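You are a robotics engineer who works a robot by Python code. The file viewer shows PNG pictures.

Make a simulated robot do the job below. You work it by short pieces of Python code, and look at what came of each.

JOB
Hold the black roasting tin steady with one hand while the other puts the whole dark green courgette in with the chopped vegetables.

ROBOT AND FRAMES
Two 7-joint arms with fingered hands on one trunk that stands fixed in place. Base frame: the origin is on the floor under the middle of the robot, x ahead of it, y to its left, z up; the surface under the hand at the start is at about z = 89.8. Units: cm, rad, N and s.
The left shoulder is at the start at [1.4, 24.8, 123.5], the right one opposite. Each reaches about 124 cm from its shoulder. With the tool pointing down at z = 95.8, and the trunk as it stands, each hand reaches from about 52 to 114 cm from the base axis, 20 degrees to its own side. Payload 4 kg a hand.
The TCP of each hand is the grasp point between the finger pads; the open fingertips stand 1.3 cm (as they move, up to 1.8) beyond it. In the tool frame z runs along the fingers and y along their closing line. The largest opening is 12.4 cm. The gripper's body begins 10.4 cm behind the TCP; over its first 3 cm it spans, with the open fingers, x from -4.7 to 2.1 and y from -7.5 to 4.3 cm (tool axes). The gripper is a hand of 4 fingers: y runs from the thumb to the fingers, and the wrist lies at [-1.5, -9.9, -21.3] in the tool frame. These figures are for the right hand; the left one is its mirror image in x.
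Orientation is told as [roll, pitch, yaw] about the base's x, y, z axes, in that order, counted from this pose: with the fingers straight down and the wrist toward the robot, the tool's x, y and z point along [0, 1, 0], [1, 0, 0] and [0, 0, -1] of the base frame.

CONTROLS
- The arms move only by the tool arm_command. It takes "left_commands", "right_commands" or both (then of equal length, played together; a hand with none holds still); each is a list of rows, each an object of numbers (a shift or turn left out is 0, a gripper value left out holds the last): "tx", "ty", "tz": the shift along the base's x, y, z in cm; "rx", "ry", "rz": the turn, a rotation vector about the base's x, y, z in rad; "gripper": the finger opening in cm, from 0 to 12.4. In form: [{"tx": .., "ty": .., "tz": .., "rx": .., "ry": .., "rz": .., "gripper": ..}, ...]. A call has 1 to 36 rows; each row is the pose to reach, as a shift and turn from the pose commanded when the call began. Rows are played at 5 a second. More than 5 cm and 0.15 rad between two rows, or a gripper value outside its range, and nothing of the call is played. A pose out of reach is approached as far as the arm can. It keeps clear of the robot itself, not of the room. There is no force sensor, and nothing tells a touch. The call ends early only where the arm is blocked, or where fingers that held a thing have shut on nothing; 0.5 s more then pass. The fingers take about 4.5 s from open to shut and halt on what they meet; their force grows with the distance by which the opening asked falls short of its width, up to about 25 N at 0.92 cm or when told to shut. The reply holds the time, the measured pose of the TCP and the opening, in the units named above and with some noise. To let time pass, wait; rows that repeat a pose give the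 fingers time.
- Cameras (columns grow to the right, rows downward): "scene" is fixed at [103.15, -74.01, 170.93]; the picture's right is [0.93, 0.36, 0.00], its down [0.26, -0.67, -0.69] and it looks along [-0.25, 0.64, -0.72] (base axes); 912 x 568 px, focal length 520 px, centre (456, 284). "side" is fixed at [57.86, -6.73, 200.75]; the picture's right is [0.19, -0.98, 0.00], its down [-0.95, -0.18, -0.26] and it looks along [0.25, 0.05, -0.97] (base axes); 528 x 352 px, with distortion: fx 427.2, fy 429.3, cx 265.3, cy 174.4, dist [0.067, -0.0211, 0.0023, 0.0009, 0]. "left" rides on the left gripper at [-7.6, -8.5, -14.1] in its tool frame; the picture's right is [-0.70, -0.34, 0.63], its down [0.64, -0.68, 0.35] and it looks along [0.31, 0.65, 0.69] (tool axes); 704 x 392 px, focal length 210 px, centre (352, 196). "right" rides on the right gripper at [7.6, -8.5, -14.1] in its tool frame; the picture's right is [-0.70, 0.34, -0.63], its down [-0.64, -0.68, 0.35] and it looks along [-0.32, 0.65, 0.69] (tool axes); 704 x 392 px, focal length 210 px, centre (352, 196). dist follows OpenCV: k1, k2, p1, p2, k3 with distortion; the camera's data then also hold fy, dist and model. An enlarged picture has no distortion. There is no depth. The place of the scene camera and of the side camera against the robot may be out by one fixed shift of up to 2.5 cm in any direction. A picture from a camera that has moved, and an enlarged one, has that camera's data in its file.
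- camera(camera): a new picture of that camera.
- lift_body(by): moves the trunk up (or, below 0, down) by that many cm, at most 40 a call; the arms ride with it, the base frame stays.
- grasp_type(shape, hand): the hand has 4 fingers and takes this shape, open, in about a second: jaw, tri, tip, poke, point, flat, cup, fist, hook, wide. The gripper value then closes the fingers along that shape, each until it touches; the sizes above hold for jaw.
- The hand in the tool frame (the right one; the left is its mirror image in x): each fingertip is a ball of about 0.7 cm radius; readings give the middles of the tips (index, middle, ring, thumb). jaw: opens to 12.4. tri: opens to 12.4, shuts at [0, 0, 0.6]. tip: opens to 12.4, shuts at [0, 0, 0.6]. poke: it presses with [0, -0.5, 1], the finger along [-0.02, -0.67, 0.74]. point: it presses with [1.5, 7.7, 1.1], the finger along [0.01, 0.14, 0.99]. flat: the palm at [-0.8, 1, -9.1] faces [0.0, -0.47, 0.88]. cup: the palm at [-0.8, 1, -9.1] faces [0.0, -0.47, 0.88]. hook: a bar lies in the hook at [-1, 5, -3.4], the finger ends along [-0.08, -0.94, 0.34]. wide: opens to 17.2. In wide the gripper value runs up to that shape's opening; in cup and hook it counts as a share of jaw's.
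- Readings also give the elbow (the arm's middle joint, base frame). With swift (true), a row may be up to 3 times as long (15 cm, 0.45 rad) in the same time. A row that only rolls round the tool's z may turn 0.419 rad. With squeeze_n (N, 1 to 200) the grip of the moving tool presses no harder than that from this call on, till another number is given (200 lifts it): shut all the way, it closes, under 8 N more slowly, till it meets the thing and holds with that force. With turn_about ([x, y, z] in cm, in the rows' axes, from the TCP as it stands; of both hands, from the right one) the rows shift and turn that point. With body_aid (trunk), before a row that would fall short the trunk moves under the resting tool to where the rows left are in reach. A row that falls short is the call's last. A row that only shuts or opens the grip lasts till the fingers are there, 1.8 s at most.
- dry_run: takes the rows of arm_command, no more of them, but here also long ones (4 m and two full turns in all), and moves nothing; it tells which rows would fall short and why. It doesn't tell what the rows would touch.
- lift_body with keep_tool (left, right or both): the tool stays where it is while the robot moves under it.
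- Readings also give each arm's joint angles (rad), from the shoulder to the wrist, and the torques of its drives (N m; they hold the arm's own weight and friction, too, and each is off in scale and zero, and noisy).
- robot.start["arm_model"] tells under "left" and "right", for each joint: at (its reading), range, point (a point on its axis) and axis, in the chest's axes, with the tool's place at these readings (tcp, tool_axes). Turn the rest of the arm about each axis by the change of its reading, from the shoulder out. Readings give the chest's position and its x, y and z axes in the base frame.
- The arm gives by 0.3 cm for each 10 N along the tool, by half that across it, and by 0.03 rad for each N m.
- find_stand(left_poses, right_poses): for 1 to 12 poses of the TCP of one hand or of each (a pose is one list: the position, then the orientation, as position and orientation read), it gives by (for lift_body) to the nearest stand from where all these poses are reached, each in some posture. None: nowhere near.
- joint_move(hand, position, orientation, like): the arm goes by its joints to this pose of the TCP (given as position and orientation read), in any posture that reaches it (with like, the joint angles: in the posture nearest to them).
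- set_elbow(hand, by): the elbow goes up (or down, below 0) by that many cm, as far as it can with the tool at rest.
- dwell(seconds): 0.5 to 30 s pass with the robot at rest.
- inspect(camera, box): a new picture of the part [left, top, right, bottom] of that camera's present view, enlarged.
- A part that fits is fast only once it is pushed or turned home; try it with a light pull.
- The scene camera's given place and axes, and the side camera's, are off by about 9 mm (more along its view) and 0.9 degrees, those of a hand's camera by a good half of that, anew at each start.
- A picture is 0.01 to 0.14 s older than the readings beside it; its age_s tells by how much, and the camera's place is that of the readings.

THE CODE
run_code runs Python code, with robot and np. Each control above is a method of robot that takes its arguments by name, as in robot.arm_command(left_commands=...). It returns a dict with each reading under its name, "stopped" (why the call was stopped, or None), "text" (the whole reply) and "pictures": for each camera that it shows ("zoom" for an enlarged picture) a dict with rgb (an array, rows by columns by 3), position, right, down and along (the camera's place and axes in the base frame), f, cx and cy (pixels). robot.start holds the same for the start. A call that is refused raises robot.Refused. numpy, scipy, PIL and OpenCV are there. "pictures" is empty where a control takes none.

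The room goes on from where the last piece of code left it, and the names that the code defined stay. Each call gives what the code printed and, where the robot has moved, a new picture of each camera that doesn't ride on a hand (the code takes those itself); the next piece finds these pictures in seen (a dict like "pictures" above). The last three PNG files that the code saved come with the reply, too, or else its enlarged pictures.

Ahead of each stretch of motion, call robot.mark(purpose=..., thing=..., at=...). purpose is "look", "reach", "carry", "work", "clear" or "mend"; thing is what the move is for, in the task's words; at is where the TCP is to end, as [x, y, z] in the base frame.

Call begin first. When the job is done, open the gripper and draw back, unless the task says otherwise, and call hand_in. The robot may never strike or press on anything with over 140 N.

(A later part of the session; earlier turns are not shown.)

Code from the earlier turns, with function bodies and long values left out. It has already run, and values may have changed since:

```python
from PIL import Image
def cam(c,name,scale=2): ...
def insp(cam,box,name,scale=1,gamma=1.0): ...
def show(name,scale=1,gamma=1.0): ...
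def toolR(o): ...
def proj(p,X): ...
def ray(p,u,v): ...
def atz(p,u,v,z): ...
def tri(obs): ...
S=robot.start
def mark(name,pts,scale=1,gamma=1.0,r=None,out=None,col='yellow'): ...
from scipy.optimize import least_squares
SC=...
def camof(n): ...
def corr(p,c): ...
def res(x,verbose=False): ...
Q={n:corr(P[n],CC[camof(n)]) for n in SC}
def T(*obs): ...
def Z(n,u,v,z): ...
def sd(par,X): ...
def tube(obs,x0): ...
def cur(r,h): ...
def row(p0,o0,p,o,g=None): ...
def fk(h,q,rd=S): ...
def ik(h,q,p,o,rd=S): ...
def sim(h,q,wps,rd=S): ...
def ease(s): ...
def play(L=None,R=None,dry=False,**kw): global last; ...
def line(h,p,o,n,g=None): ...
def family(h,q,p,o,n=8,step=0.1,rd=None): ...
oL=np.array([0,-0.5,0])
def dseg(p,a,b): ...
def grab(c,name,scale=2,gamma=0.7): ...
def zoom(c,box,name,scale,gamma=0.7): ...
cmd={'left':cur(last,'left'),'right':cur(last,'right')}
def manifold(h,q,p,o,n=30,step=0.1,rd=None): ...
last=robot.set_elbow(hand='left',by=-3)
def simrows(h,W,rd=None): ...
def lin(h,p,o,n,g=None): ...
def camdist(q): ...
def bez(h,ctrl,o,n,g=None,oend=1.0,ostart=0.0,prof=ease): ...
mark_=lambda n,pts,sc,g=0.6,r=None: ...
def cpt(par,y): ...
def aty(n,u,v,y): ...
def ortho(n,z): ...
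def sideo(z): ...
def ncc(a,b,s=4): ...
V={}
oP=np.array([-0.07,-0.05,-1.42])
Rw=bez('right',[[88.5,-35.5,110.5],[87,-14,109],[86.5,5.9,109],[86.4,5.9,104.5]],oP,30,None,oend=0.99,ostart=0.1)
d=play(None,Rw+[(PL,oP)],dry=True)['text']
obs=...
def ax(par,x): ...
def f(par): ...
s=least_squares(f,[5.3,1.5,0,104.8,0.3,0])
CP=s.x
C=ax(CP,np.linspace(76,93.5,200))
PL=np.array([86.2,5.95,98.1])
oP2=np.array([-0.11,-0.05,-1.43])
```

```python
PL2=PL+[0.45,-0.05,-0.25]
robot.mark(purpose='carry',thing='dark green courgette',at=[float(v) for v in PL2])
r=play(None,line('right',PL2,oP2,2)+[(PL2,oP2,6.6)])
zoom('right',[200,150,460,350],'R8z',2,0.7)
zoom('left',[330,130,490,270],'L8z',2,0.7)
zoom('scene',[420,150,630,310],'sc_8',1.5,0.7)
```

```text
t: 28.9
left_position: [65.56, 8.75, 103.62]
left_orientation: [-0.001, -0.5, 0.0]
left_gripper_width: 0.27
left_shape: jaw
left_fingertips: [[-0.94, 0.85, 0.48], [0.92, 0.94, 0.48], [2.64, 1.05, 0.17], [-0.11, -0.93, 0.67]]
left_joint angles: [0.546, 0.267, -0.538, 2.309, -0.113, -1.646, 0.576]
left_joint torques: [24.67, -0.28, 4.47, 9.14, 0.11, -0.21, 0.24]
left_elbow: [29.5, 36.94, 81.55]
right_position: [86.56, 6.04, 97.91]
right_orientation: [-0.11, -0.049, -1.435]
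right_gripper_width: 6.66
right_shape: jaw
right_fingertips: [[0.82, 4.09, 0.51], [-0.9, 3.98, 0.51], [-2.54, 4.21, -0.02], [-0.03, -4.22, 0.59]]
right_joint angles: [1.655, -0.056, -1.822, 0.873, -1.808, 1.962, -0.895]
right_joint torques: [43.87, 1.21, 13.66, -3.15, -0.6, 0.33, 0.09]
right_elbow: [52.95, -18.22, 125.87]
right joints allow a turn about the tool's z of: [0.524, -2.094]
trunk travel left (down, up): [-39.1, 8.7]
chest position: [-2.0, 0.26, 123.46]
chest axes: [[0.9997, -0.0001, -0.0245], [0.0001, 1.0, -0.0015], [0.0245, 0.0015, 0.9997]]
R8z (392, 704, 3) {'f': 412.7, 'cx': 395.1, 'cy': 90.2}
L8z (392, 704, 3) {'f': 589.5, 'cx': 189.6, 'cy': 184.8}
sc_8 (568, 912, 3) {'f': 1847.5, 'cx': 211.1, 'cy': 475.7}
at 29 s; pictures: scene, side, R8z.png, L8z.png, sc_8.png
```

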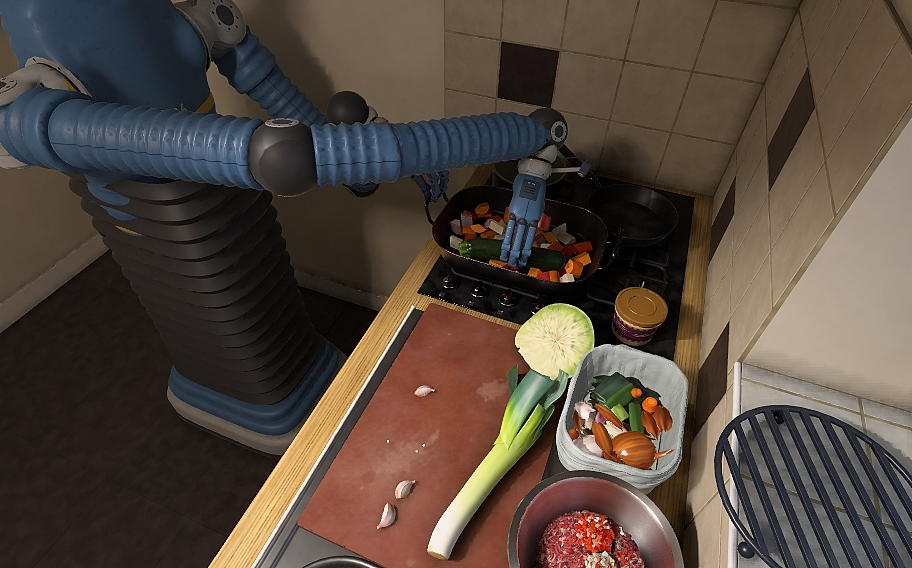

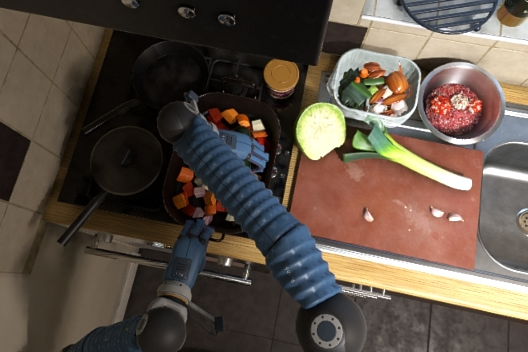

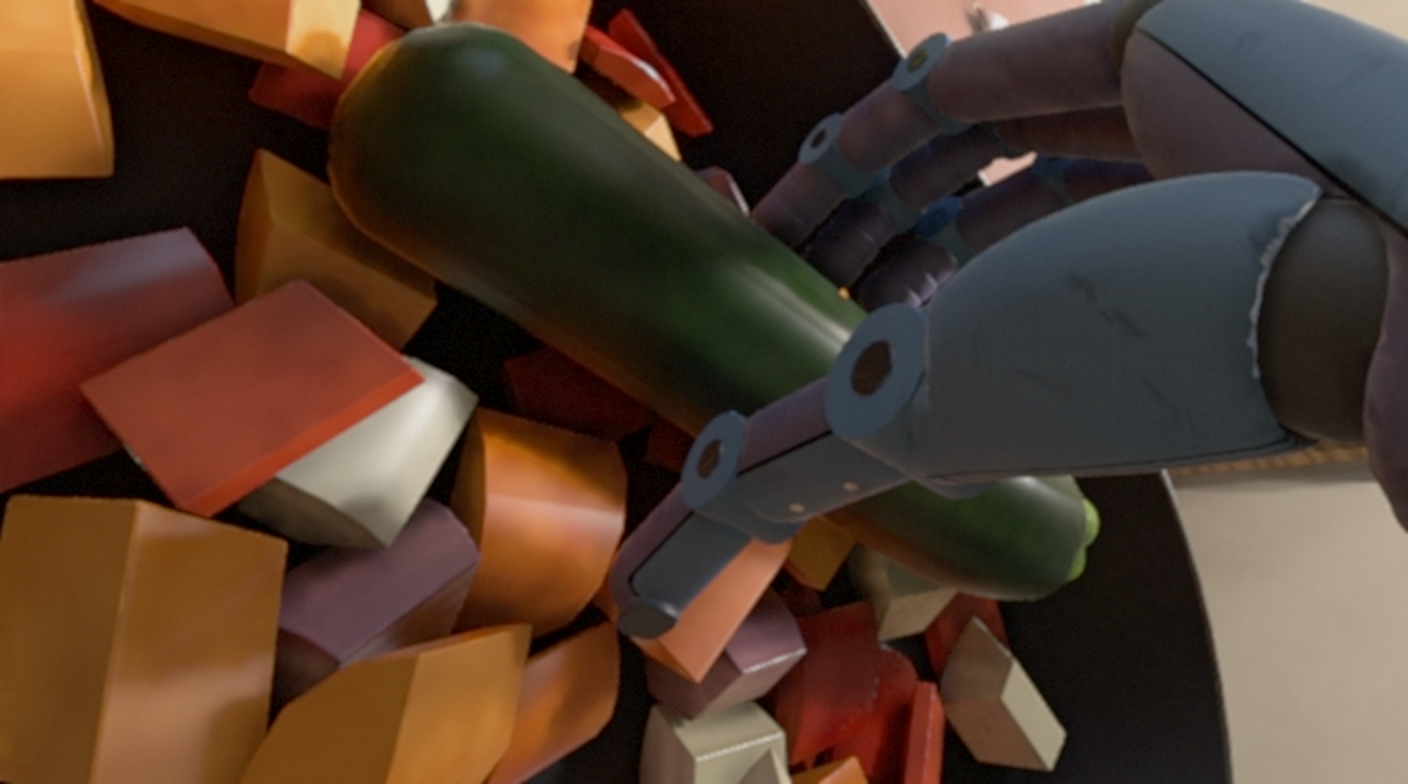

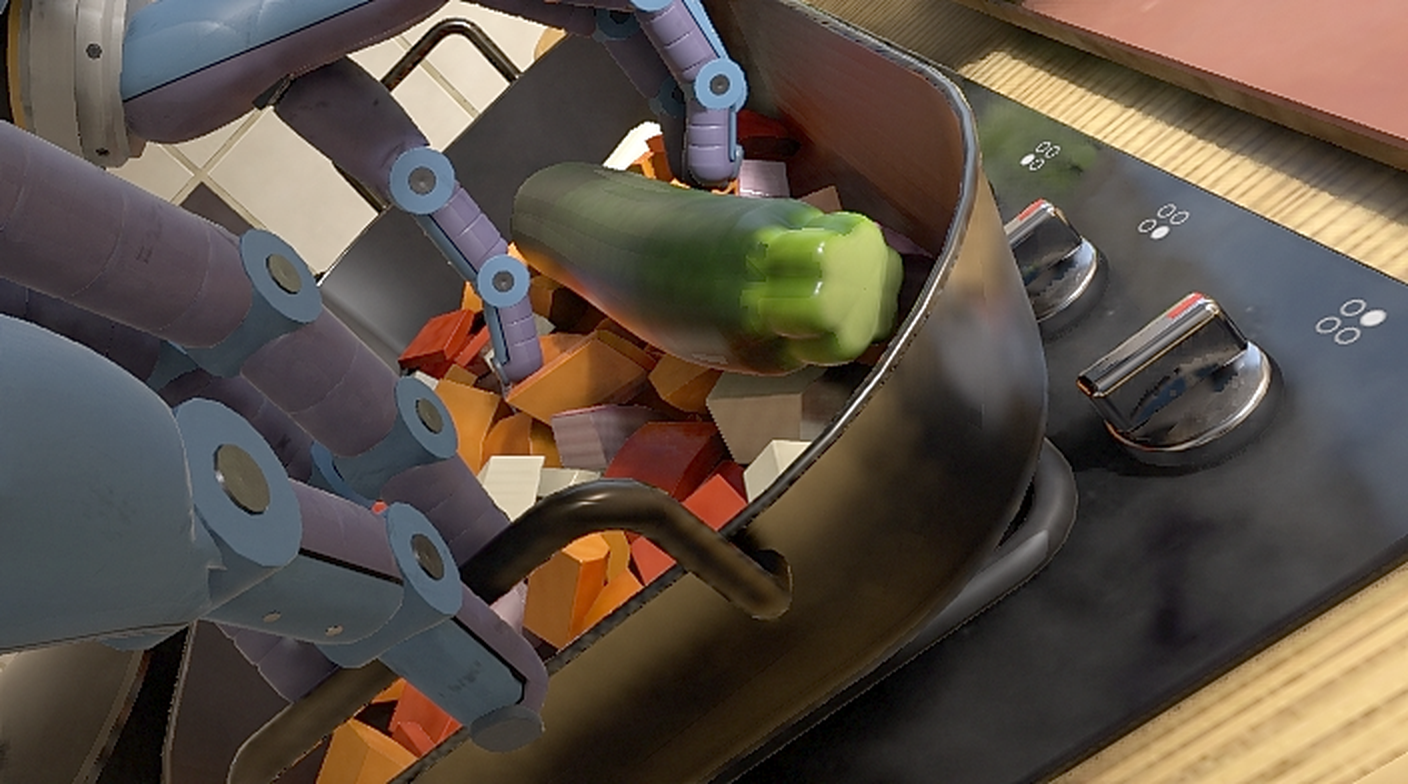

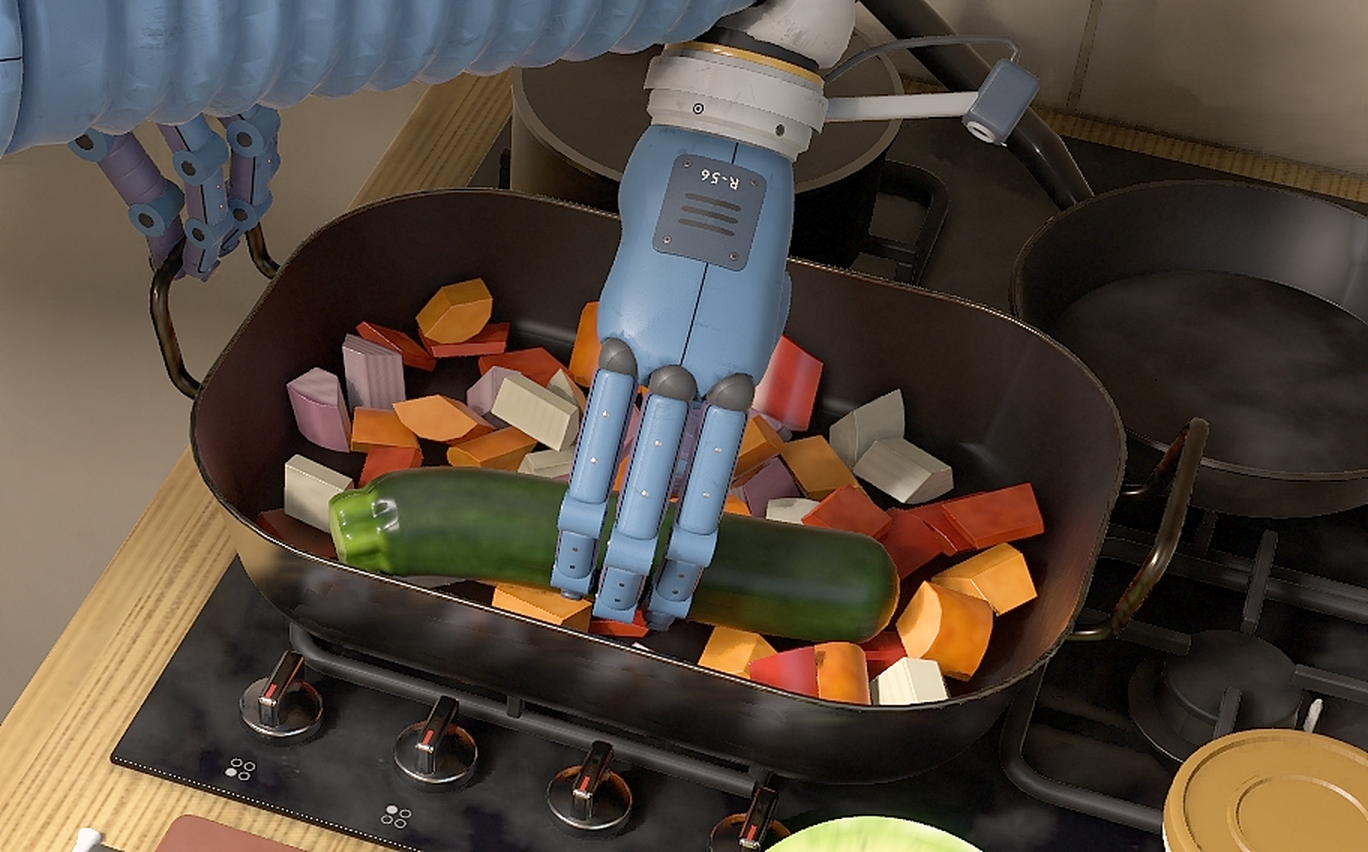

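```python
endR=[83,-14,114]
Rw=bez('right',[[86.6,5.2,108],[86,2,113],endR],[0,-0.05,-0.8],15,None,oend=1.0,ostart=0.15)
Rw=[(p,o,(9.0 if i>=5 else None)) for i,(p,o,g) in enumerate(Rw)]
d=play(None,Rw,dry=True)['text'];print(d)
if d.startswith('every'):
    robot.mark(purpose='clear',thing='dark green courgette',at=endR)
    r=play(None,Rw)
    zoom('side',[150,80,320,250],'si_9',2.5,0.7)
    zoom('scene',[420,150,630,310],'sc_9',1.5,0.7)
    cmd['left']=(np.array(last['left_position']),oL.copy())
    endL=[63.5,8.7,114]
    Lw=bez('left',[[64,8.7,107],endL],[0,-0.56,0],8,None)
    _=simrows('left',Lw)
```

```text
every row is in reach
right fingertips at the last pose, as now bent (base frame): [[86.3, -16.3, 113.8], [85.0, -17.4, 113.8], [84.0, -18.7, 114.3], [80.0, -10.9, 113.3]]
t: 32.4
left_position: [65.61, 8.72, 103.6]
left_orientation: [0.0, -0.499, -0.004]
left_gripper_width: 0.3
left_shape: jaw
left_fingertips: [[-0.79, 0.78, 0.47], [0.92, 0.94, 0.48], [2.61, 0.86, 0.08], [0.06, -0.99, 0.72]]
left_joint angles: [0.548, 0.269, -0.536, 2.309, -0.11, -1.644, 0.574]
left_joint torques: [25.01, -1.92, 3.58, 9.9, 0.41, 0.16, 0.35]
left_elbow: [29.5, 36.94, 81.55]
right_position: [83.09, -13.94, 114.25]
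right_orientation: [0.001, -0.047, -0.801]
right_gripper_width: 8.95
right_shape: jaw
right_fingertips: [[0.78, 5.17, 0.51], [-0.95, 5.09, 0.54], [-2.49, 5.33, 0.02], [0.0, -5.42, 0.6]]
right_joint angles: [2.004, 0.48, -1.929, 1.587, -1.878, 1.606, -1.285]
right_joint torques: [38.13, -2.3, 19.16, -4.87, -0.82, 0.09, 0.14]
right_elbow: [45.97, -45.94, 141.59]
right joints allow a turn about the tool's z of: [4.712, -1.396]
trunk travel left (down, up): [-39.1, 8.7]
chest position: [-2.06, -0.03, 123.42]
chest axes: [[0.9997, -0.0001, -0.0243], [0.0001, 1.0, 0.0002], [0.0243, -0.0002, 0.9997]]
si_9 (354, 528, 3) {'f': 896.7, 'cx': 327.2, 'cy': 196.8}
sc_9 (568, 912, 3) {'f': 1847.5, 'cx': 211.1, 'cy': 475.7}
[ 65.4   8.7 104. ] [ 0.  -0.5  0. ] [ 0.56  0.26 -0.54  2.31 -0.11 -1.66  0.57] elbow [29.9 36.6 81.6] pot handle 25.6
[ 65.    8.7 105.1] [ 0.   -0.51  0.  ] [ 0.57  0.26 -0.53  2.33 -0.11 -1.68  0.57] elbow [30.5 36.4 81.9] pot handle 25.4
[ 64.5   8.7 106.8] [ 0.   -0.52  0.  ] [ 0.59  0.25 -0.53  2.34 -0.1  -1.71  0.56] elbow [31.5 36.  82.6] pot handle 25.1
[ 64.1   8.7 108.7] [ 0.   -0.53  0.  ] [ 0.62  0.24 -0.53  2.35 -0.1  -1.74  0.55] elbow [32.8 35.6 83.4] pot handle 24.6
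[ 63.8   8.7 110.6] [ 0.   -0.54  0.  ] [ 0.65  0.23 -0.52  2.36 -0.09 -1.78  0.54] elbow [34.1 35.1 84.3] pot handle 24.0
[ 63.6   8.7 112.3] [ 0.   -0.55  0.  ] [ 0.68  0.22 -0.51  2.37 -0.09 -1.8   0.53] elbow [35.3 34.6 85.2] pot handle 23.4
[ 63.5   8.7 113.5] [ 0.   -0.56  0.  ] [ 0.7   0.22 -0.51  2.37 -0.08 -1.82  0.53] elbow [36.1 34.3 85.9] pot handle 22.9
[ 63.5   8.7 114. ] [ 0.   -0.56  0.  ] [ 0.71  0.21 -0.51  2.37 -0.08 -1.82  0.52] elbow [36.4 34.1 86.2] pot handle 22.7
at 32 s; pictures: scene, side, si_9.png, sc_9.png
```

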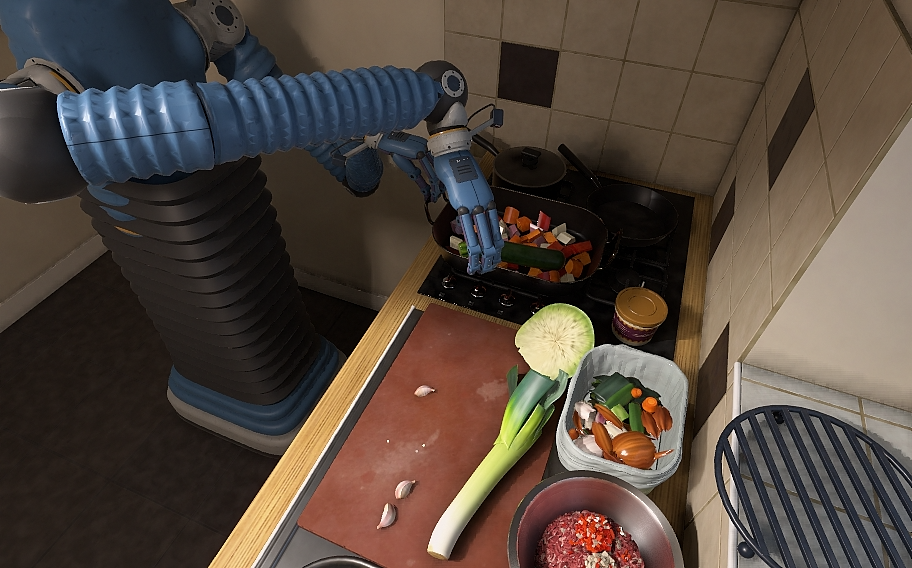

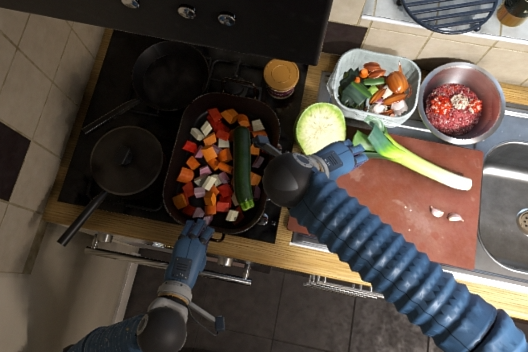

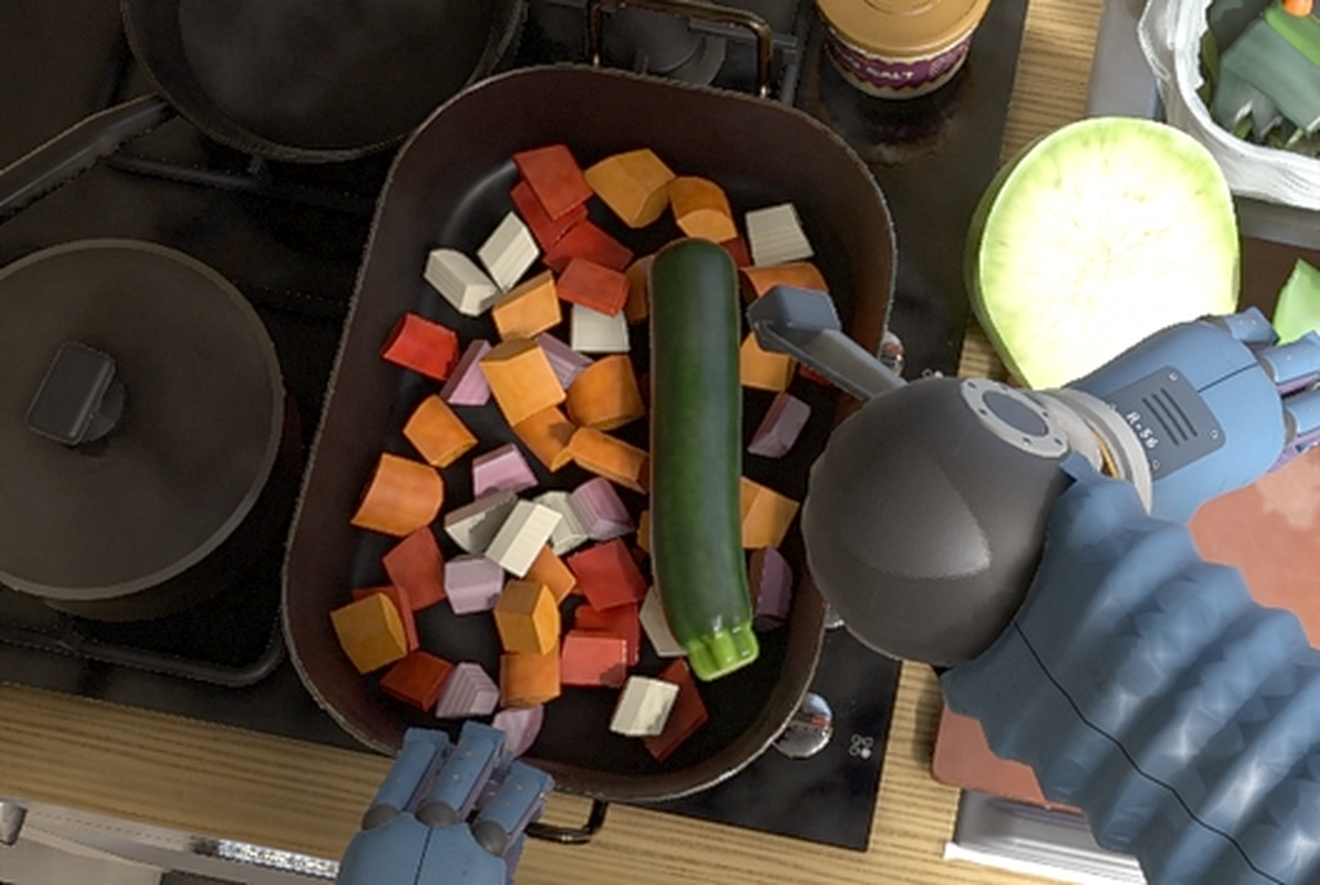

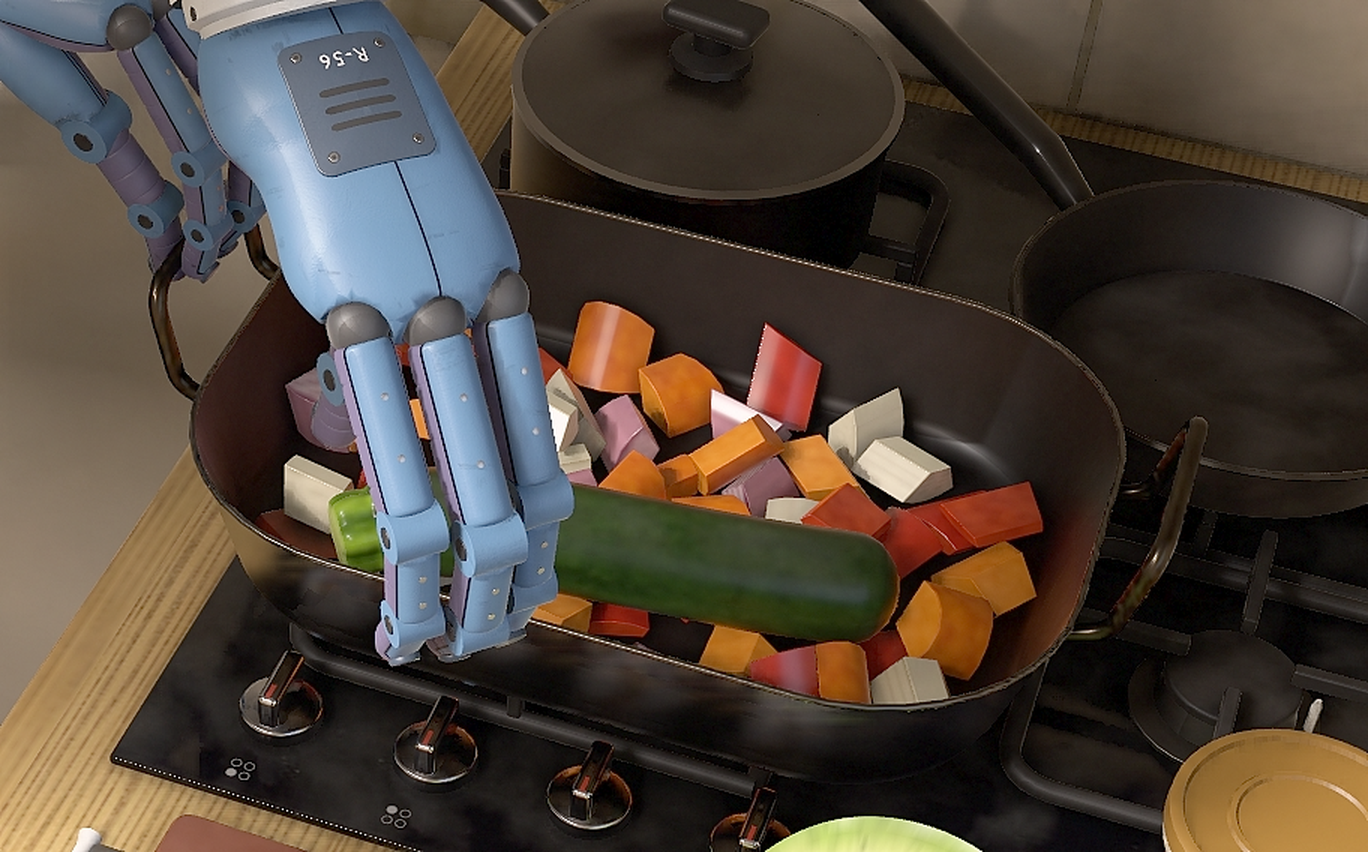

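```python
endL=[65,8.7,117]
Lw=[(cmd['left'][0],oL,5.5)]+bez('left',[[64,8.7,108],endL],[0,-0.64,0],10,None)
qe=simrows('left',Lw)
d=play(Lw,dry=True)['text'];print(d)
if d.startswith('every') and qe[5]>-1.84 and qe[3]<2.39:
    robot.mark(purpose='clear',thing='black roasting tin',at=endL)
    r=play(Lw)
    zoom('side',[130,70,330,260],'si_10',2.5,0.7)
    zoom('left',[330,150,560,380],'L10',2,0.7)
    now=robot.camera(camera='side')['pictures']['side']['rgb']
    Image.fromarray(np.hstack([S['pictures']['side']['rgb'],now])).resize((1584,528),Image.LANCZOS).save('cmp.png')
```

```text
[ 65.6   8.7 103.6] [ 0.  -0.5  0. ] [ 0.55  0.27 -0.54  2.31 -0.11 -1.65  0.57] elbow [29.7 36.7 81.4] pot handle 25.6
[ 65.5   8.7 104. ] [ 0.  -0.5  0. ] [ 0.55  0.27 -0.54  2.31 -0.11 -1.66  0.57] elbow [29.8 36.7 81.5] pot handle 25.6
[ 65.2   8.7 104.9] [ 0.   -0.51  0.  ] [ 0.57  0.26 -0.54  2.32 -0.11 -1.67  0.57] elbow [30.3 36.5 81.8] pot handle 25.5
[ 64.9   8.7 106.4] [ 0.   -0.53  0.  ] [ 0.58  0.26 -0.53  2.34 -0.11 -1.69  0.56] elbow [31.1 36.3 82.4] pot handle 25.2
[ 64.7   8.7 108.3] [ 0.   -0.55  0.  ] [ 0.61  0.25 -0.53  2.35 -0.11 -1.71  0.56] elbow [32.2 35.9 83.1] pot handle 24.8
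[ 64.6   8.7 110.3] [ 0.   -0.57  0.  ] [ 0.64  0.24 -0.53  2.35 -0.11 -1.73  0.55] elbow [33.5 35.6 83.9] pot handle 24.1
[ 64.6   8.7 112.3] [ 0.   -0.59  0.  ] [ 0.67  0.23 -0.52  2.36 -0.11 -1.74  0.54] elbow [34.7 35.2 84.9] pot handle 23.4
[ 64.7   8.7 114.1] [ 0.   -0.61  0.  ] [ 0.7   0.23 -0.52  2.36 -0.11 -1.76  0.53] elbow [35.9 34.8 85.9] pot handle 22.7
[ 64.9   8.7 115.6] [ 0.   -0.63  0.  ] [ 0.73  0.22 -0.51  2.36 -0.1  -1.76  0.52] elbow [36.9 34.5 86.7] pot handle 22.1
[ 65.    8.7 116.6] [ 0.   -0.64  0.  ] [ 0.74  0.22 -0.51  2.36 -0.1  -1.77  0.52] elbow [37.5 34.3 87.3] pot handle 21.8
[ 65.    8.7 117. ] [ 0.   -0.64  0.  ] [ 0.75  0.22 -0.51  2.36 -0.1  -1.77  0.52] elbow [37.8 34.2 87.5] pot handle 21.6
every row is in reach
left fingertips at the last pose, as now bent (base frame): [[65.7, 7.8, 117.1], [65.8, 9.5, 117.1], [65.6, 11.2, 117.4], [64.4, 8.6, 115.8]]
t: 36.3
left_position: [64.67, 8.76, 116.98]
left_orientation: [-0.002, -0.642, -0.002]
left_gripper_width: 5.5
left_shape: jaw
left_fingertips: [[-0.79, 3.36, 0.52], [0.9, 3.47, 0.51], [2.59, 3.45, 0.03], [-0.07, -3.57, 0.61]]
left_joint angles: [0.738, 0.215, -0.503, 2.37, -0.105, -1.77, 0.515]
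left_joint torques: [28.9, -2.59, 4.56, 5.9, -0.19, 0.48, 0.22]
left_elbow: [37.43, 34.12, 87.17]
right_position: [82.92, -14.06, 114.32]
right_orientation: [-0.001, -0.047, -0.802]
right_gripper_width: 8.95
right_shape: jaw
right_fingertips: [[0.78, 5.17, 0.51], [-0.95, 5.09, 0.54], [-2.49, 5.33, 0.02], [0.0, -5.42, 0.6]]
right_joint angles: [2.005, 0.482, -1.929, 1.59, -1.878, 1.607, -1.283]
right_joint torques: [37.58, -1.59, 19.58, -4.93, -0.9, 0.01, 0.07]
right_elbow: [45.55, -45.61, 141.77]
left joints allow a turn about the tool's z of: [4.712, -1.047]
trunk travel left (down, up): [-39.1, 8.7]
chest position: [-2.03, -0.08, 123.41]
chest axes: [[0.9997, 0.0, -0.0245], [0.0, 1.0, 0.0006], [0.0245, -0.0006, 0.9997]]
si_10 (354, 528, 3) {'f': 802.5, 'cx': 329.7, 'cy': 194.7}
L10 (392, 704, 3) {'f': 358.8, 'cx': 193.5, 'cy': 78.4}
at 36 s; pictures: scene, side, si_10.png, L10.png, cmp.png
```

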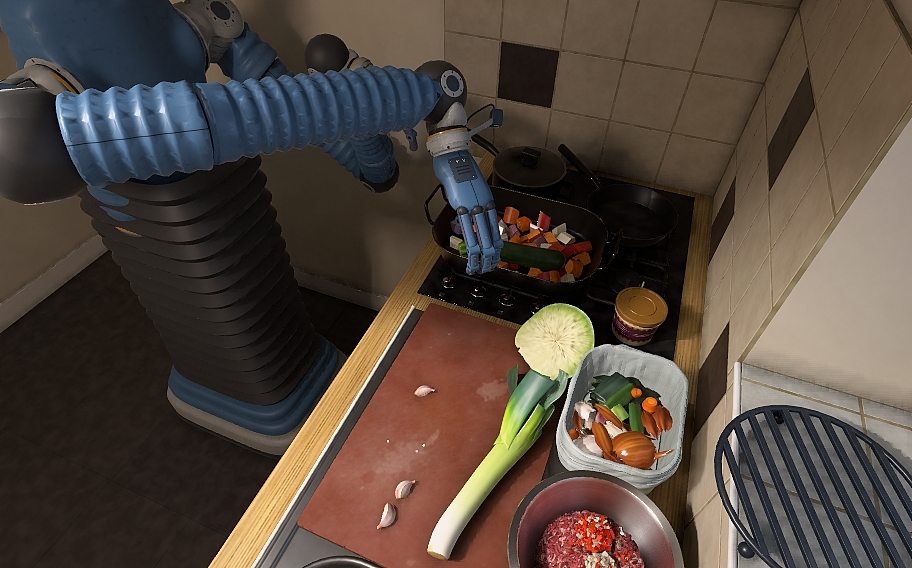

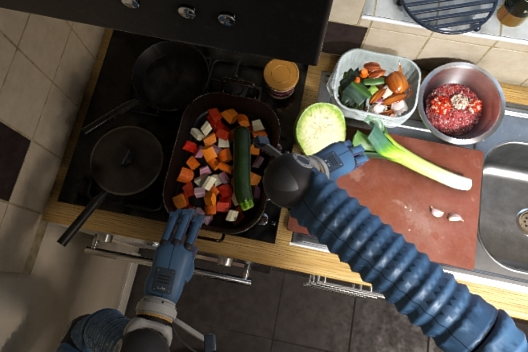

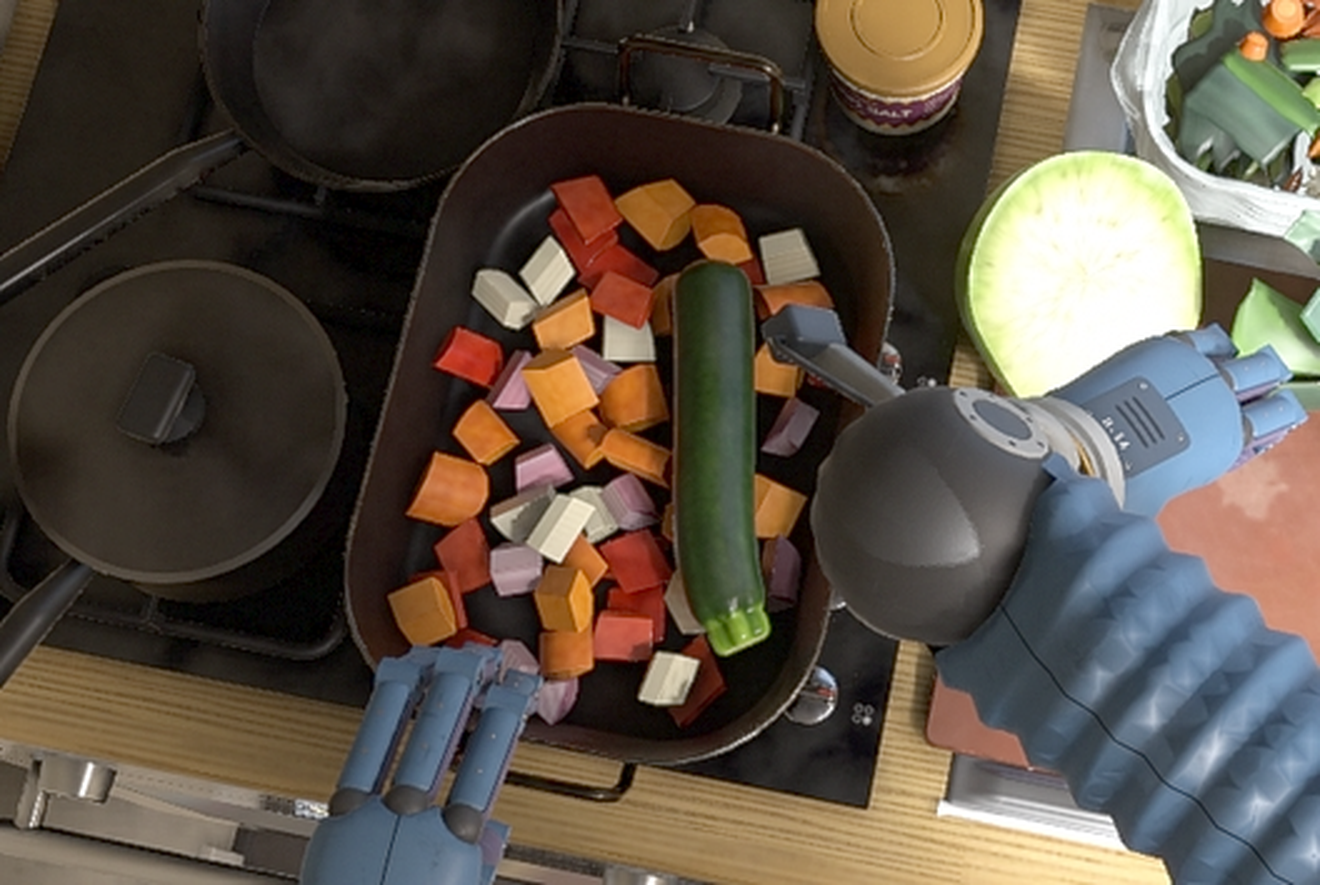

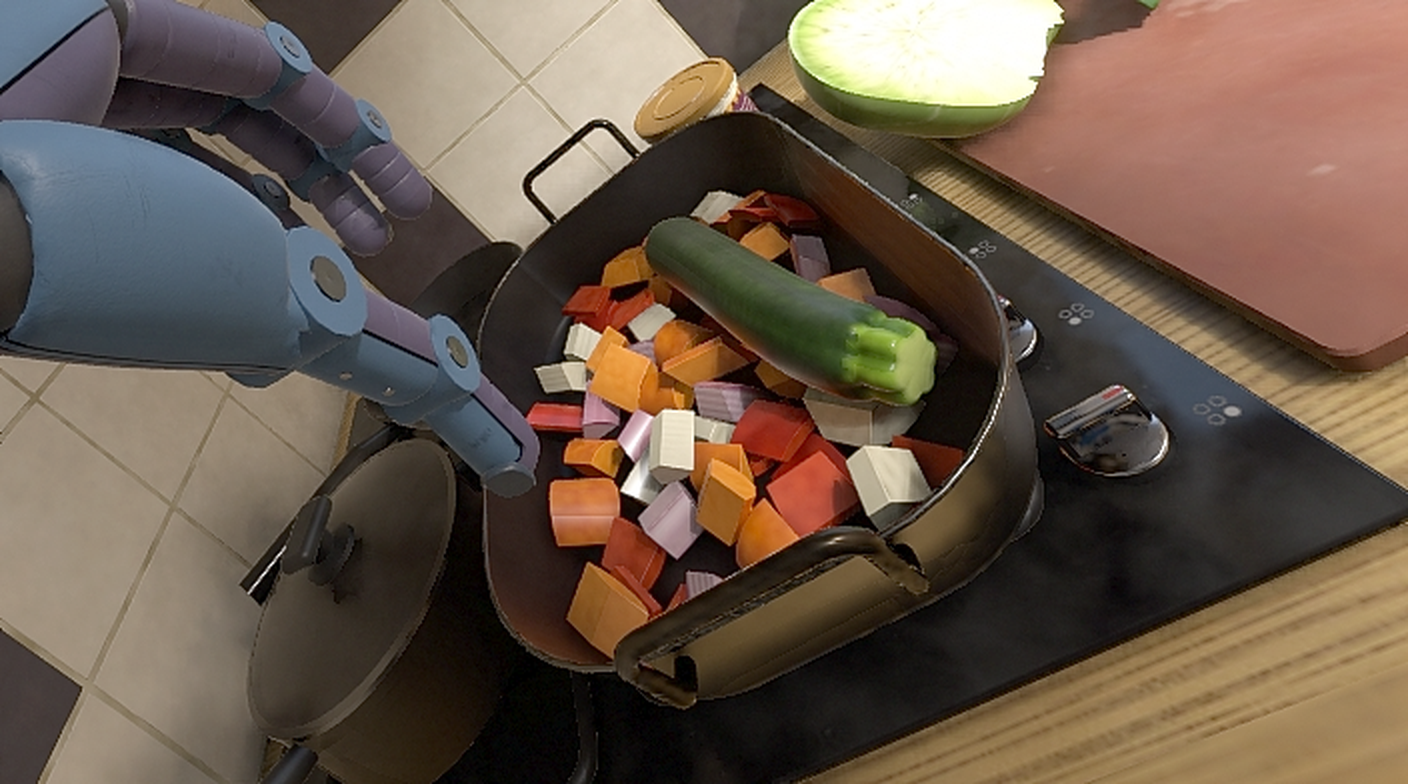

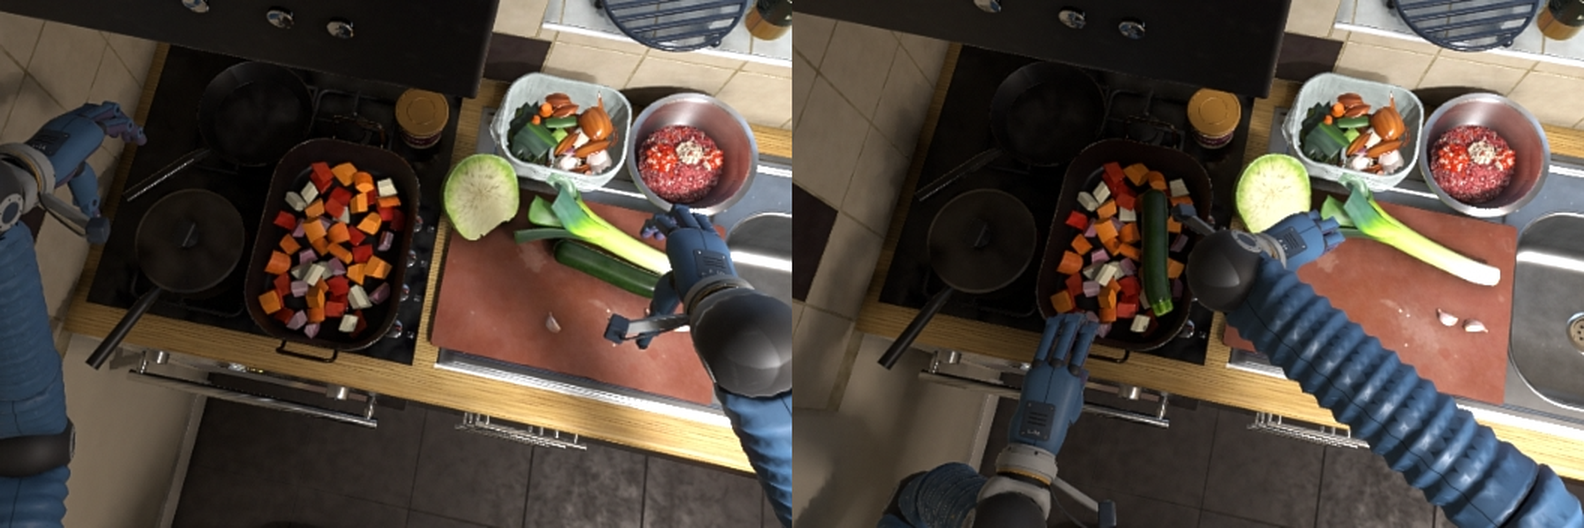

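Request:
hand_in()

```text
Handed in.
```

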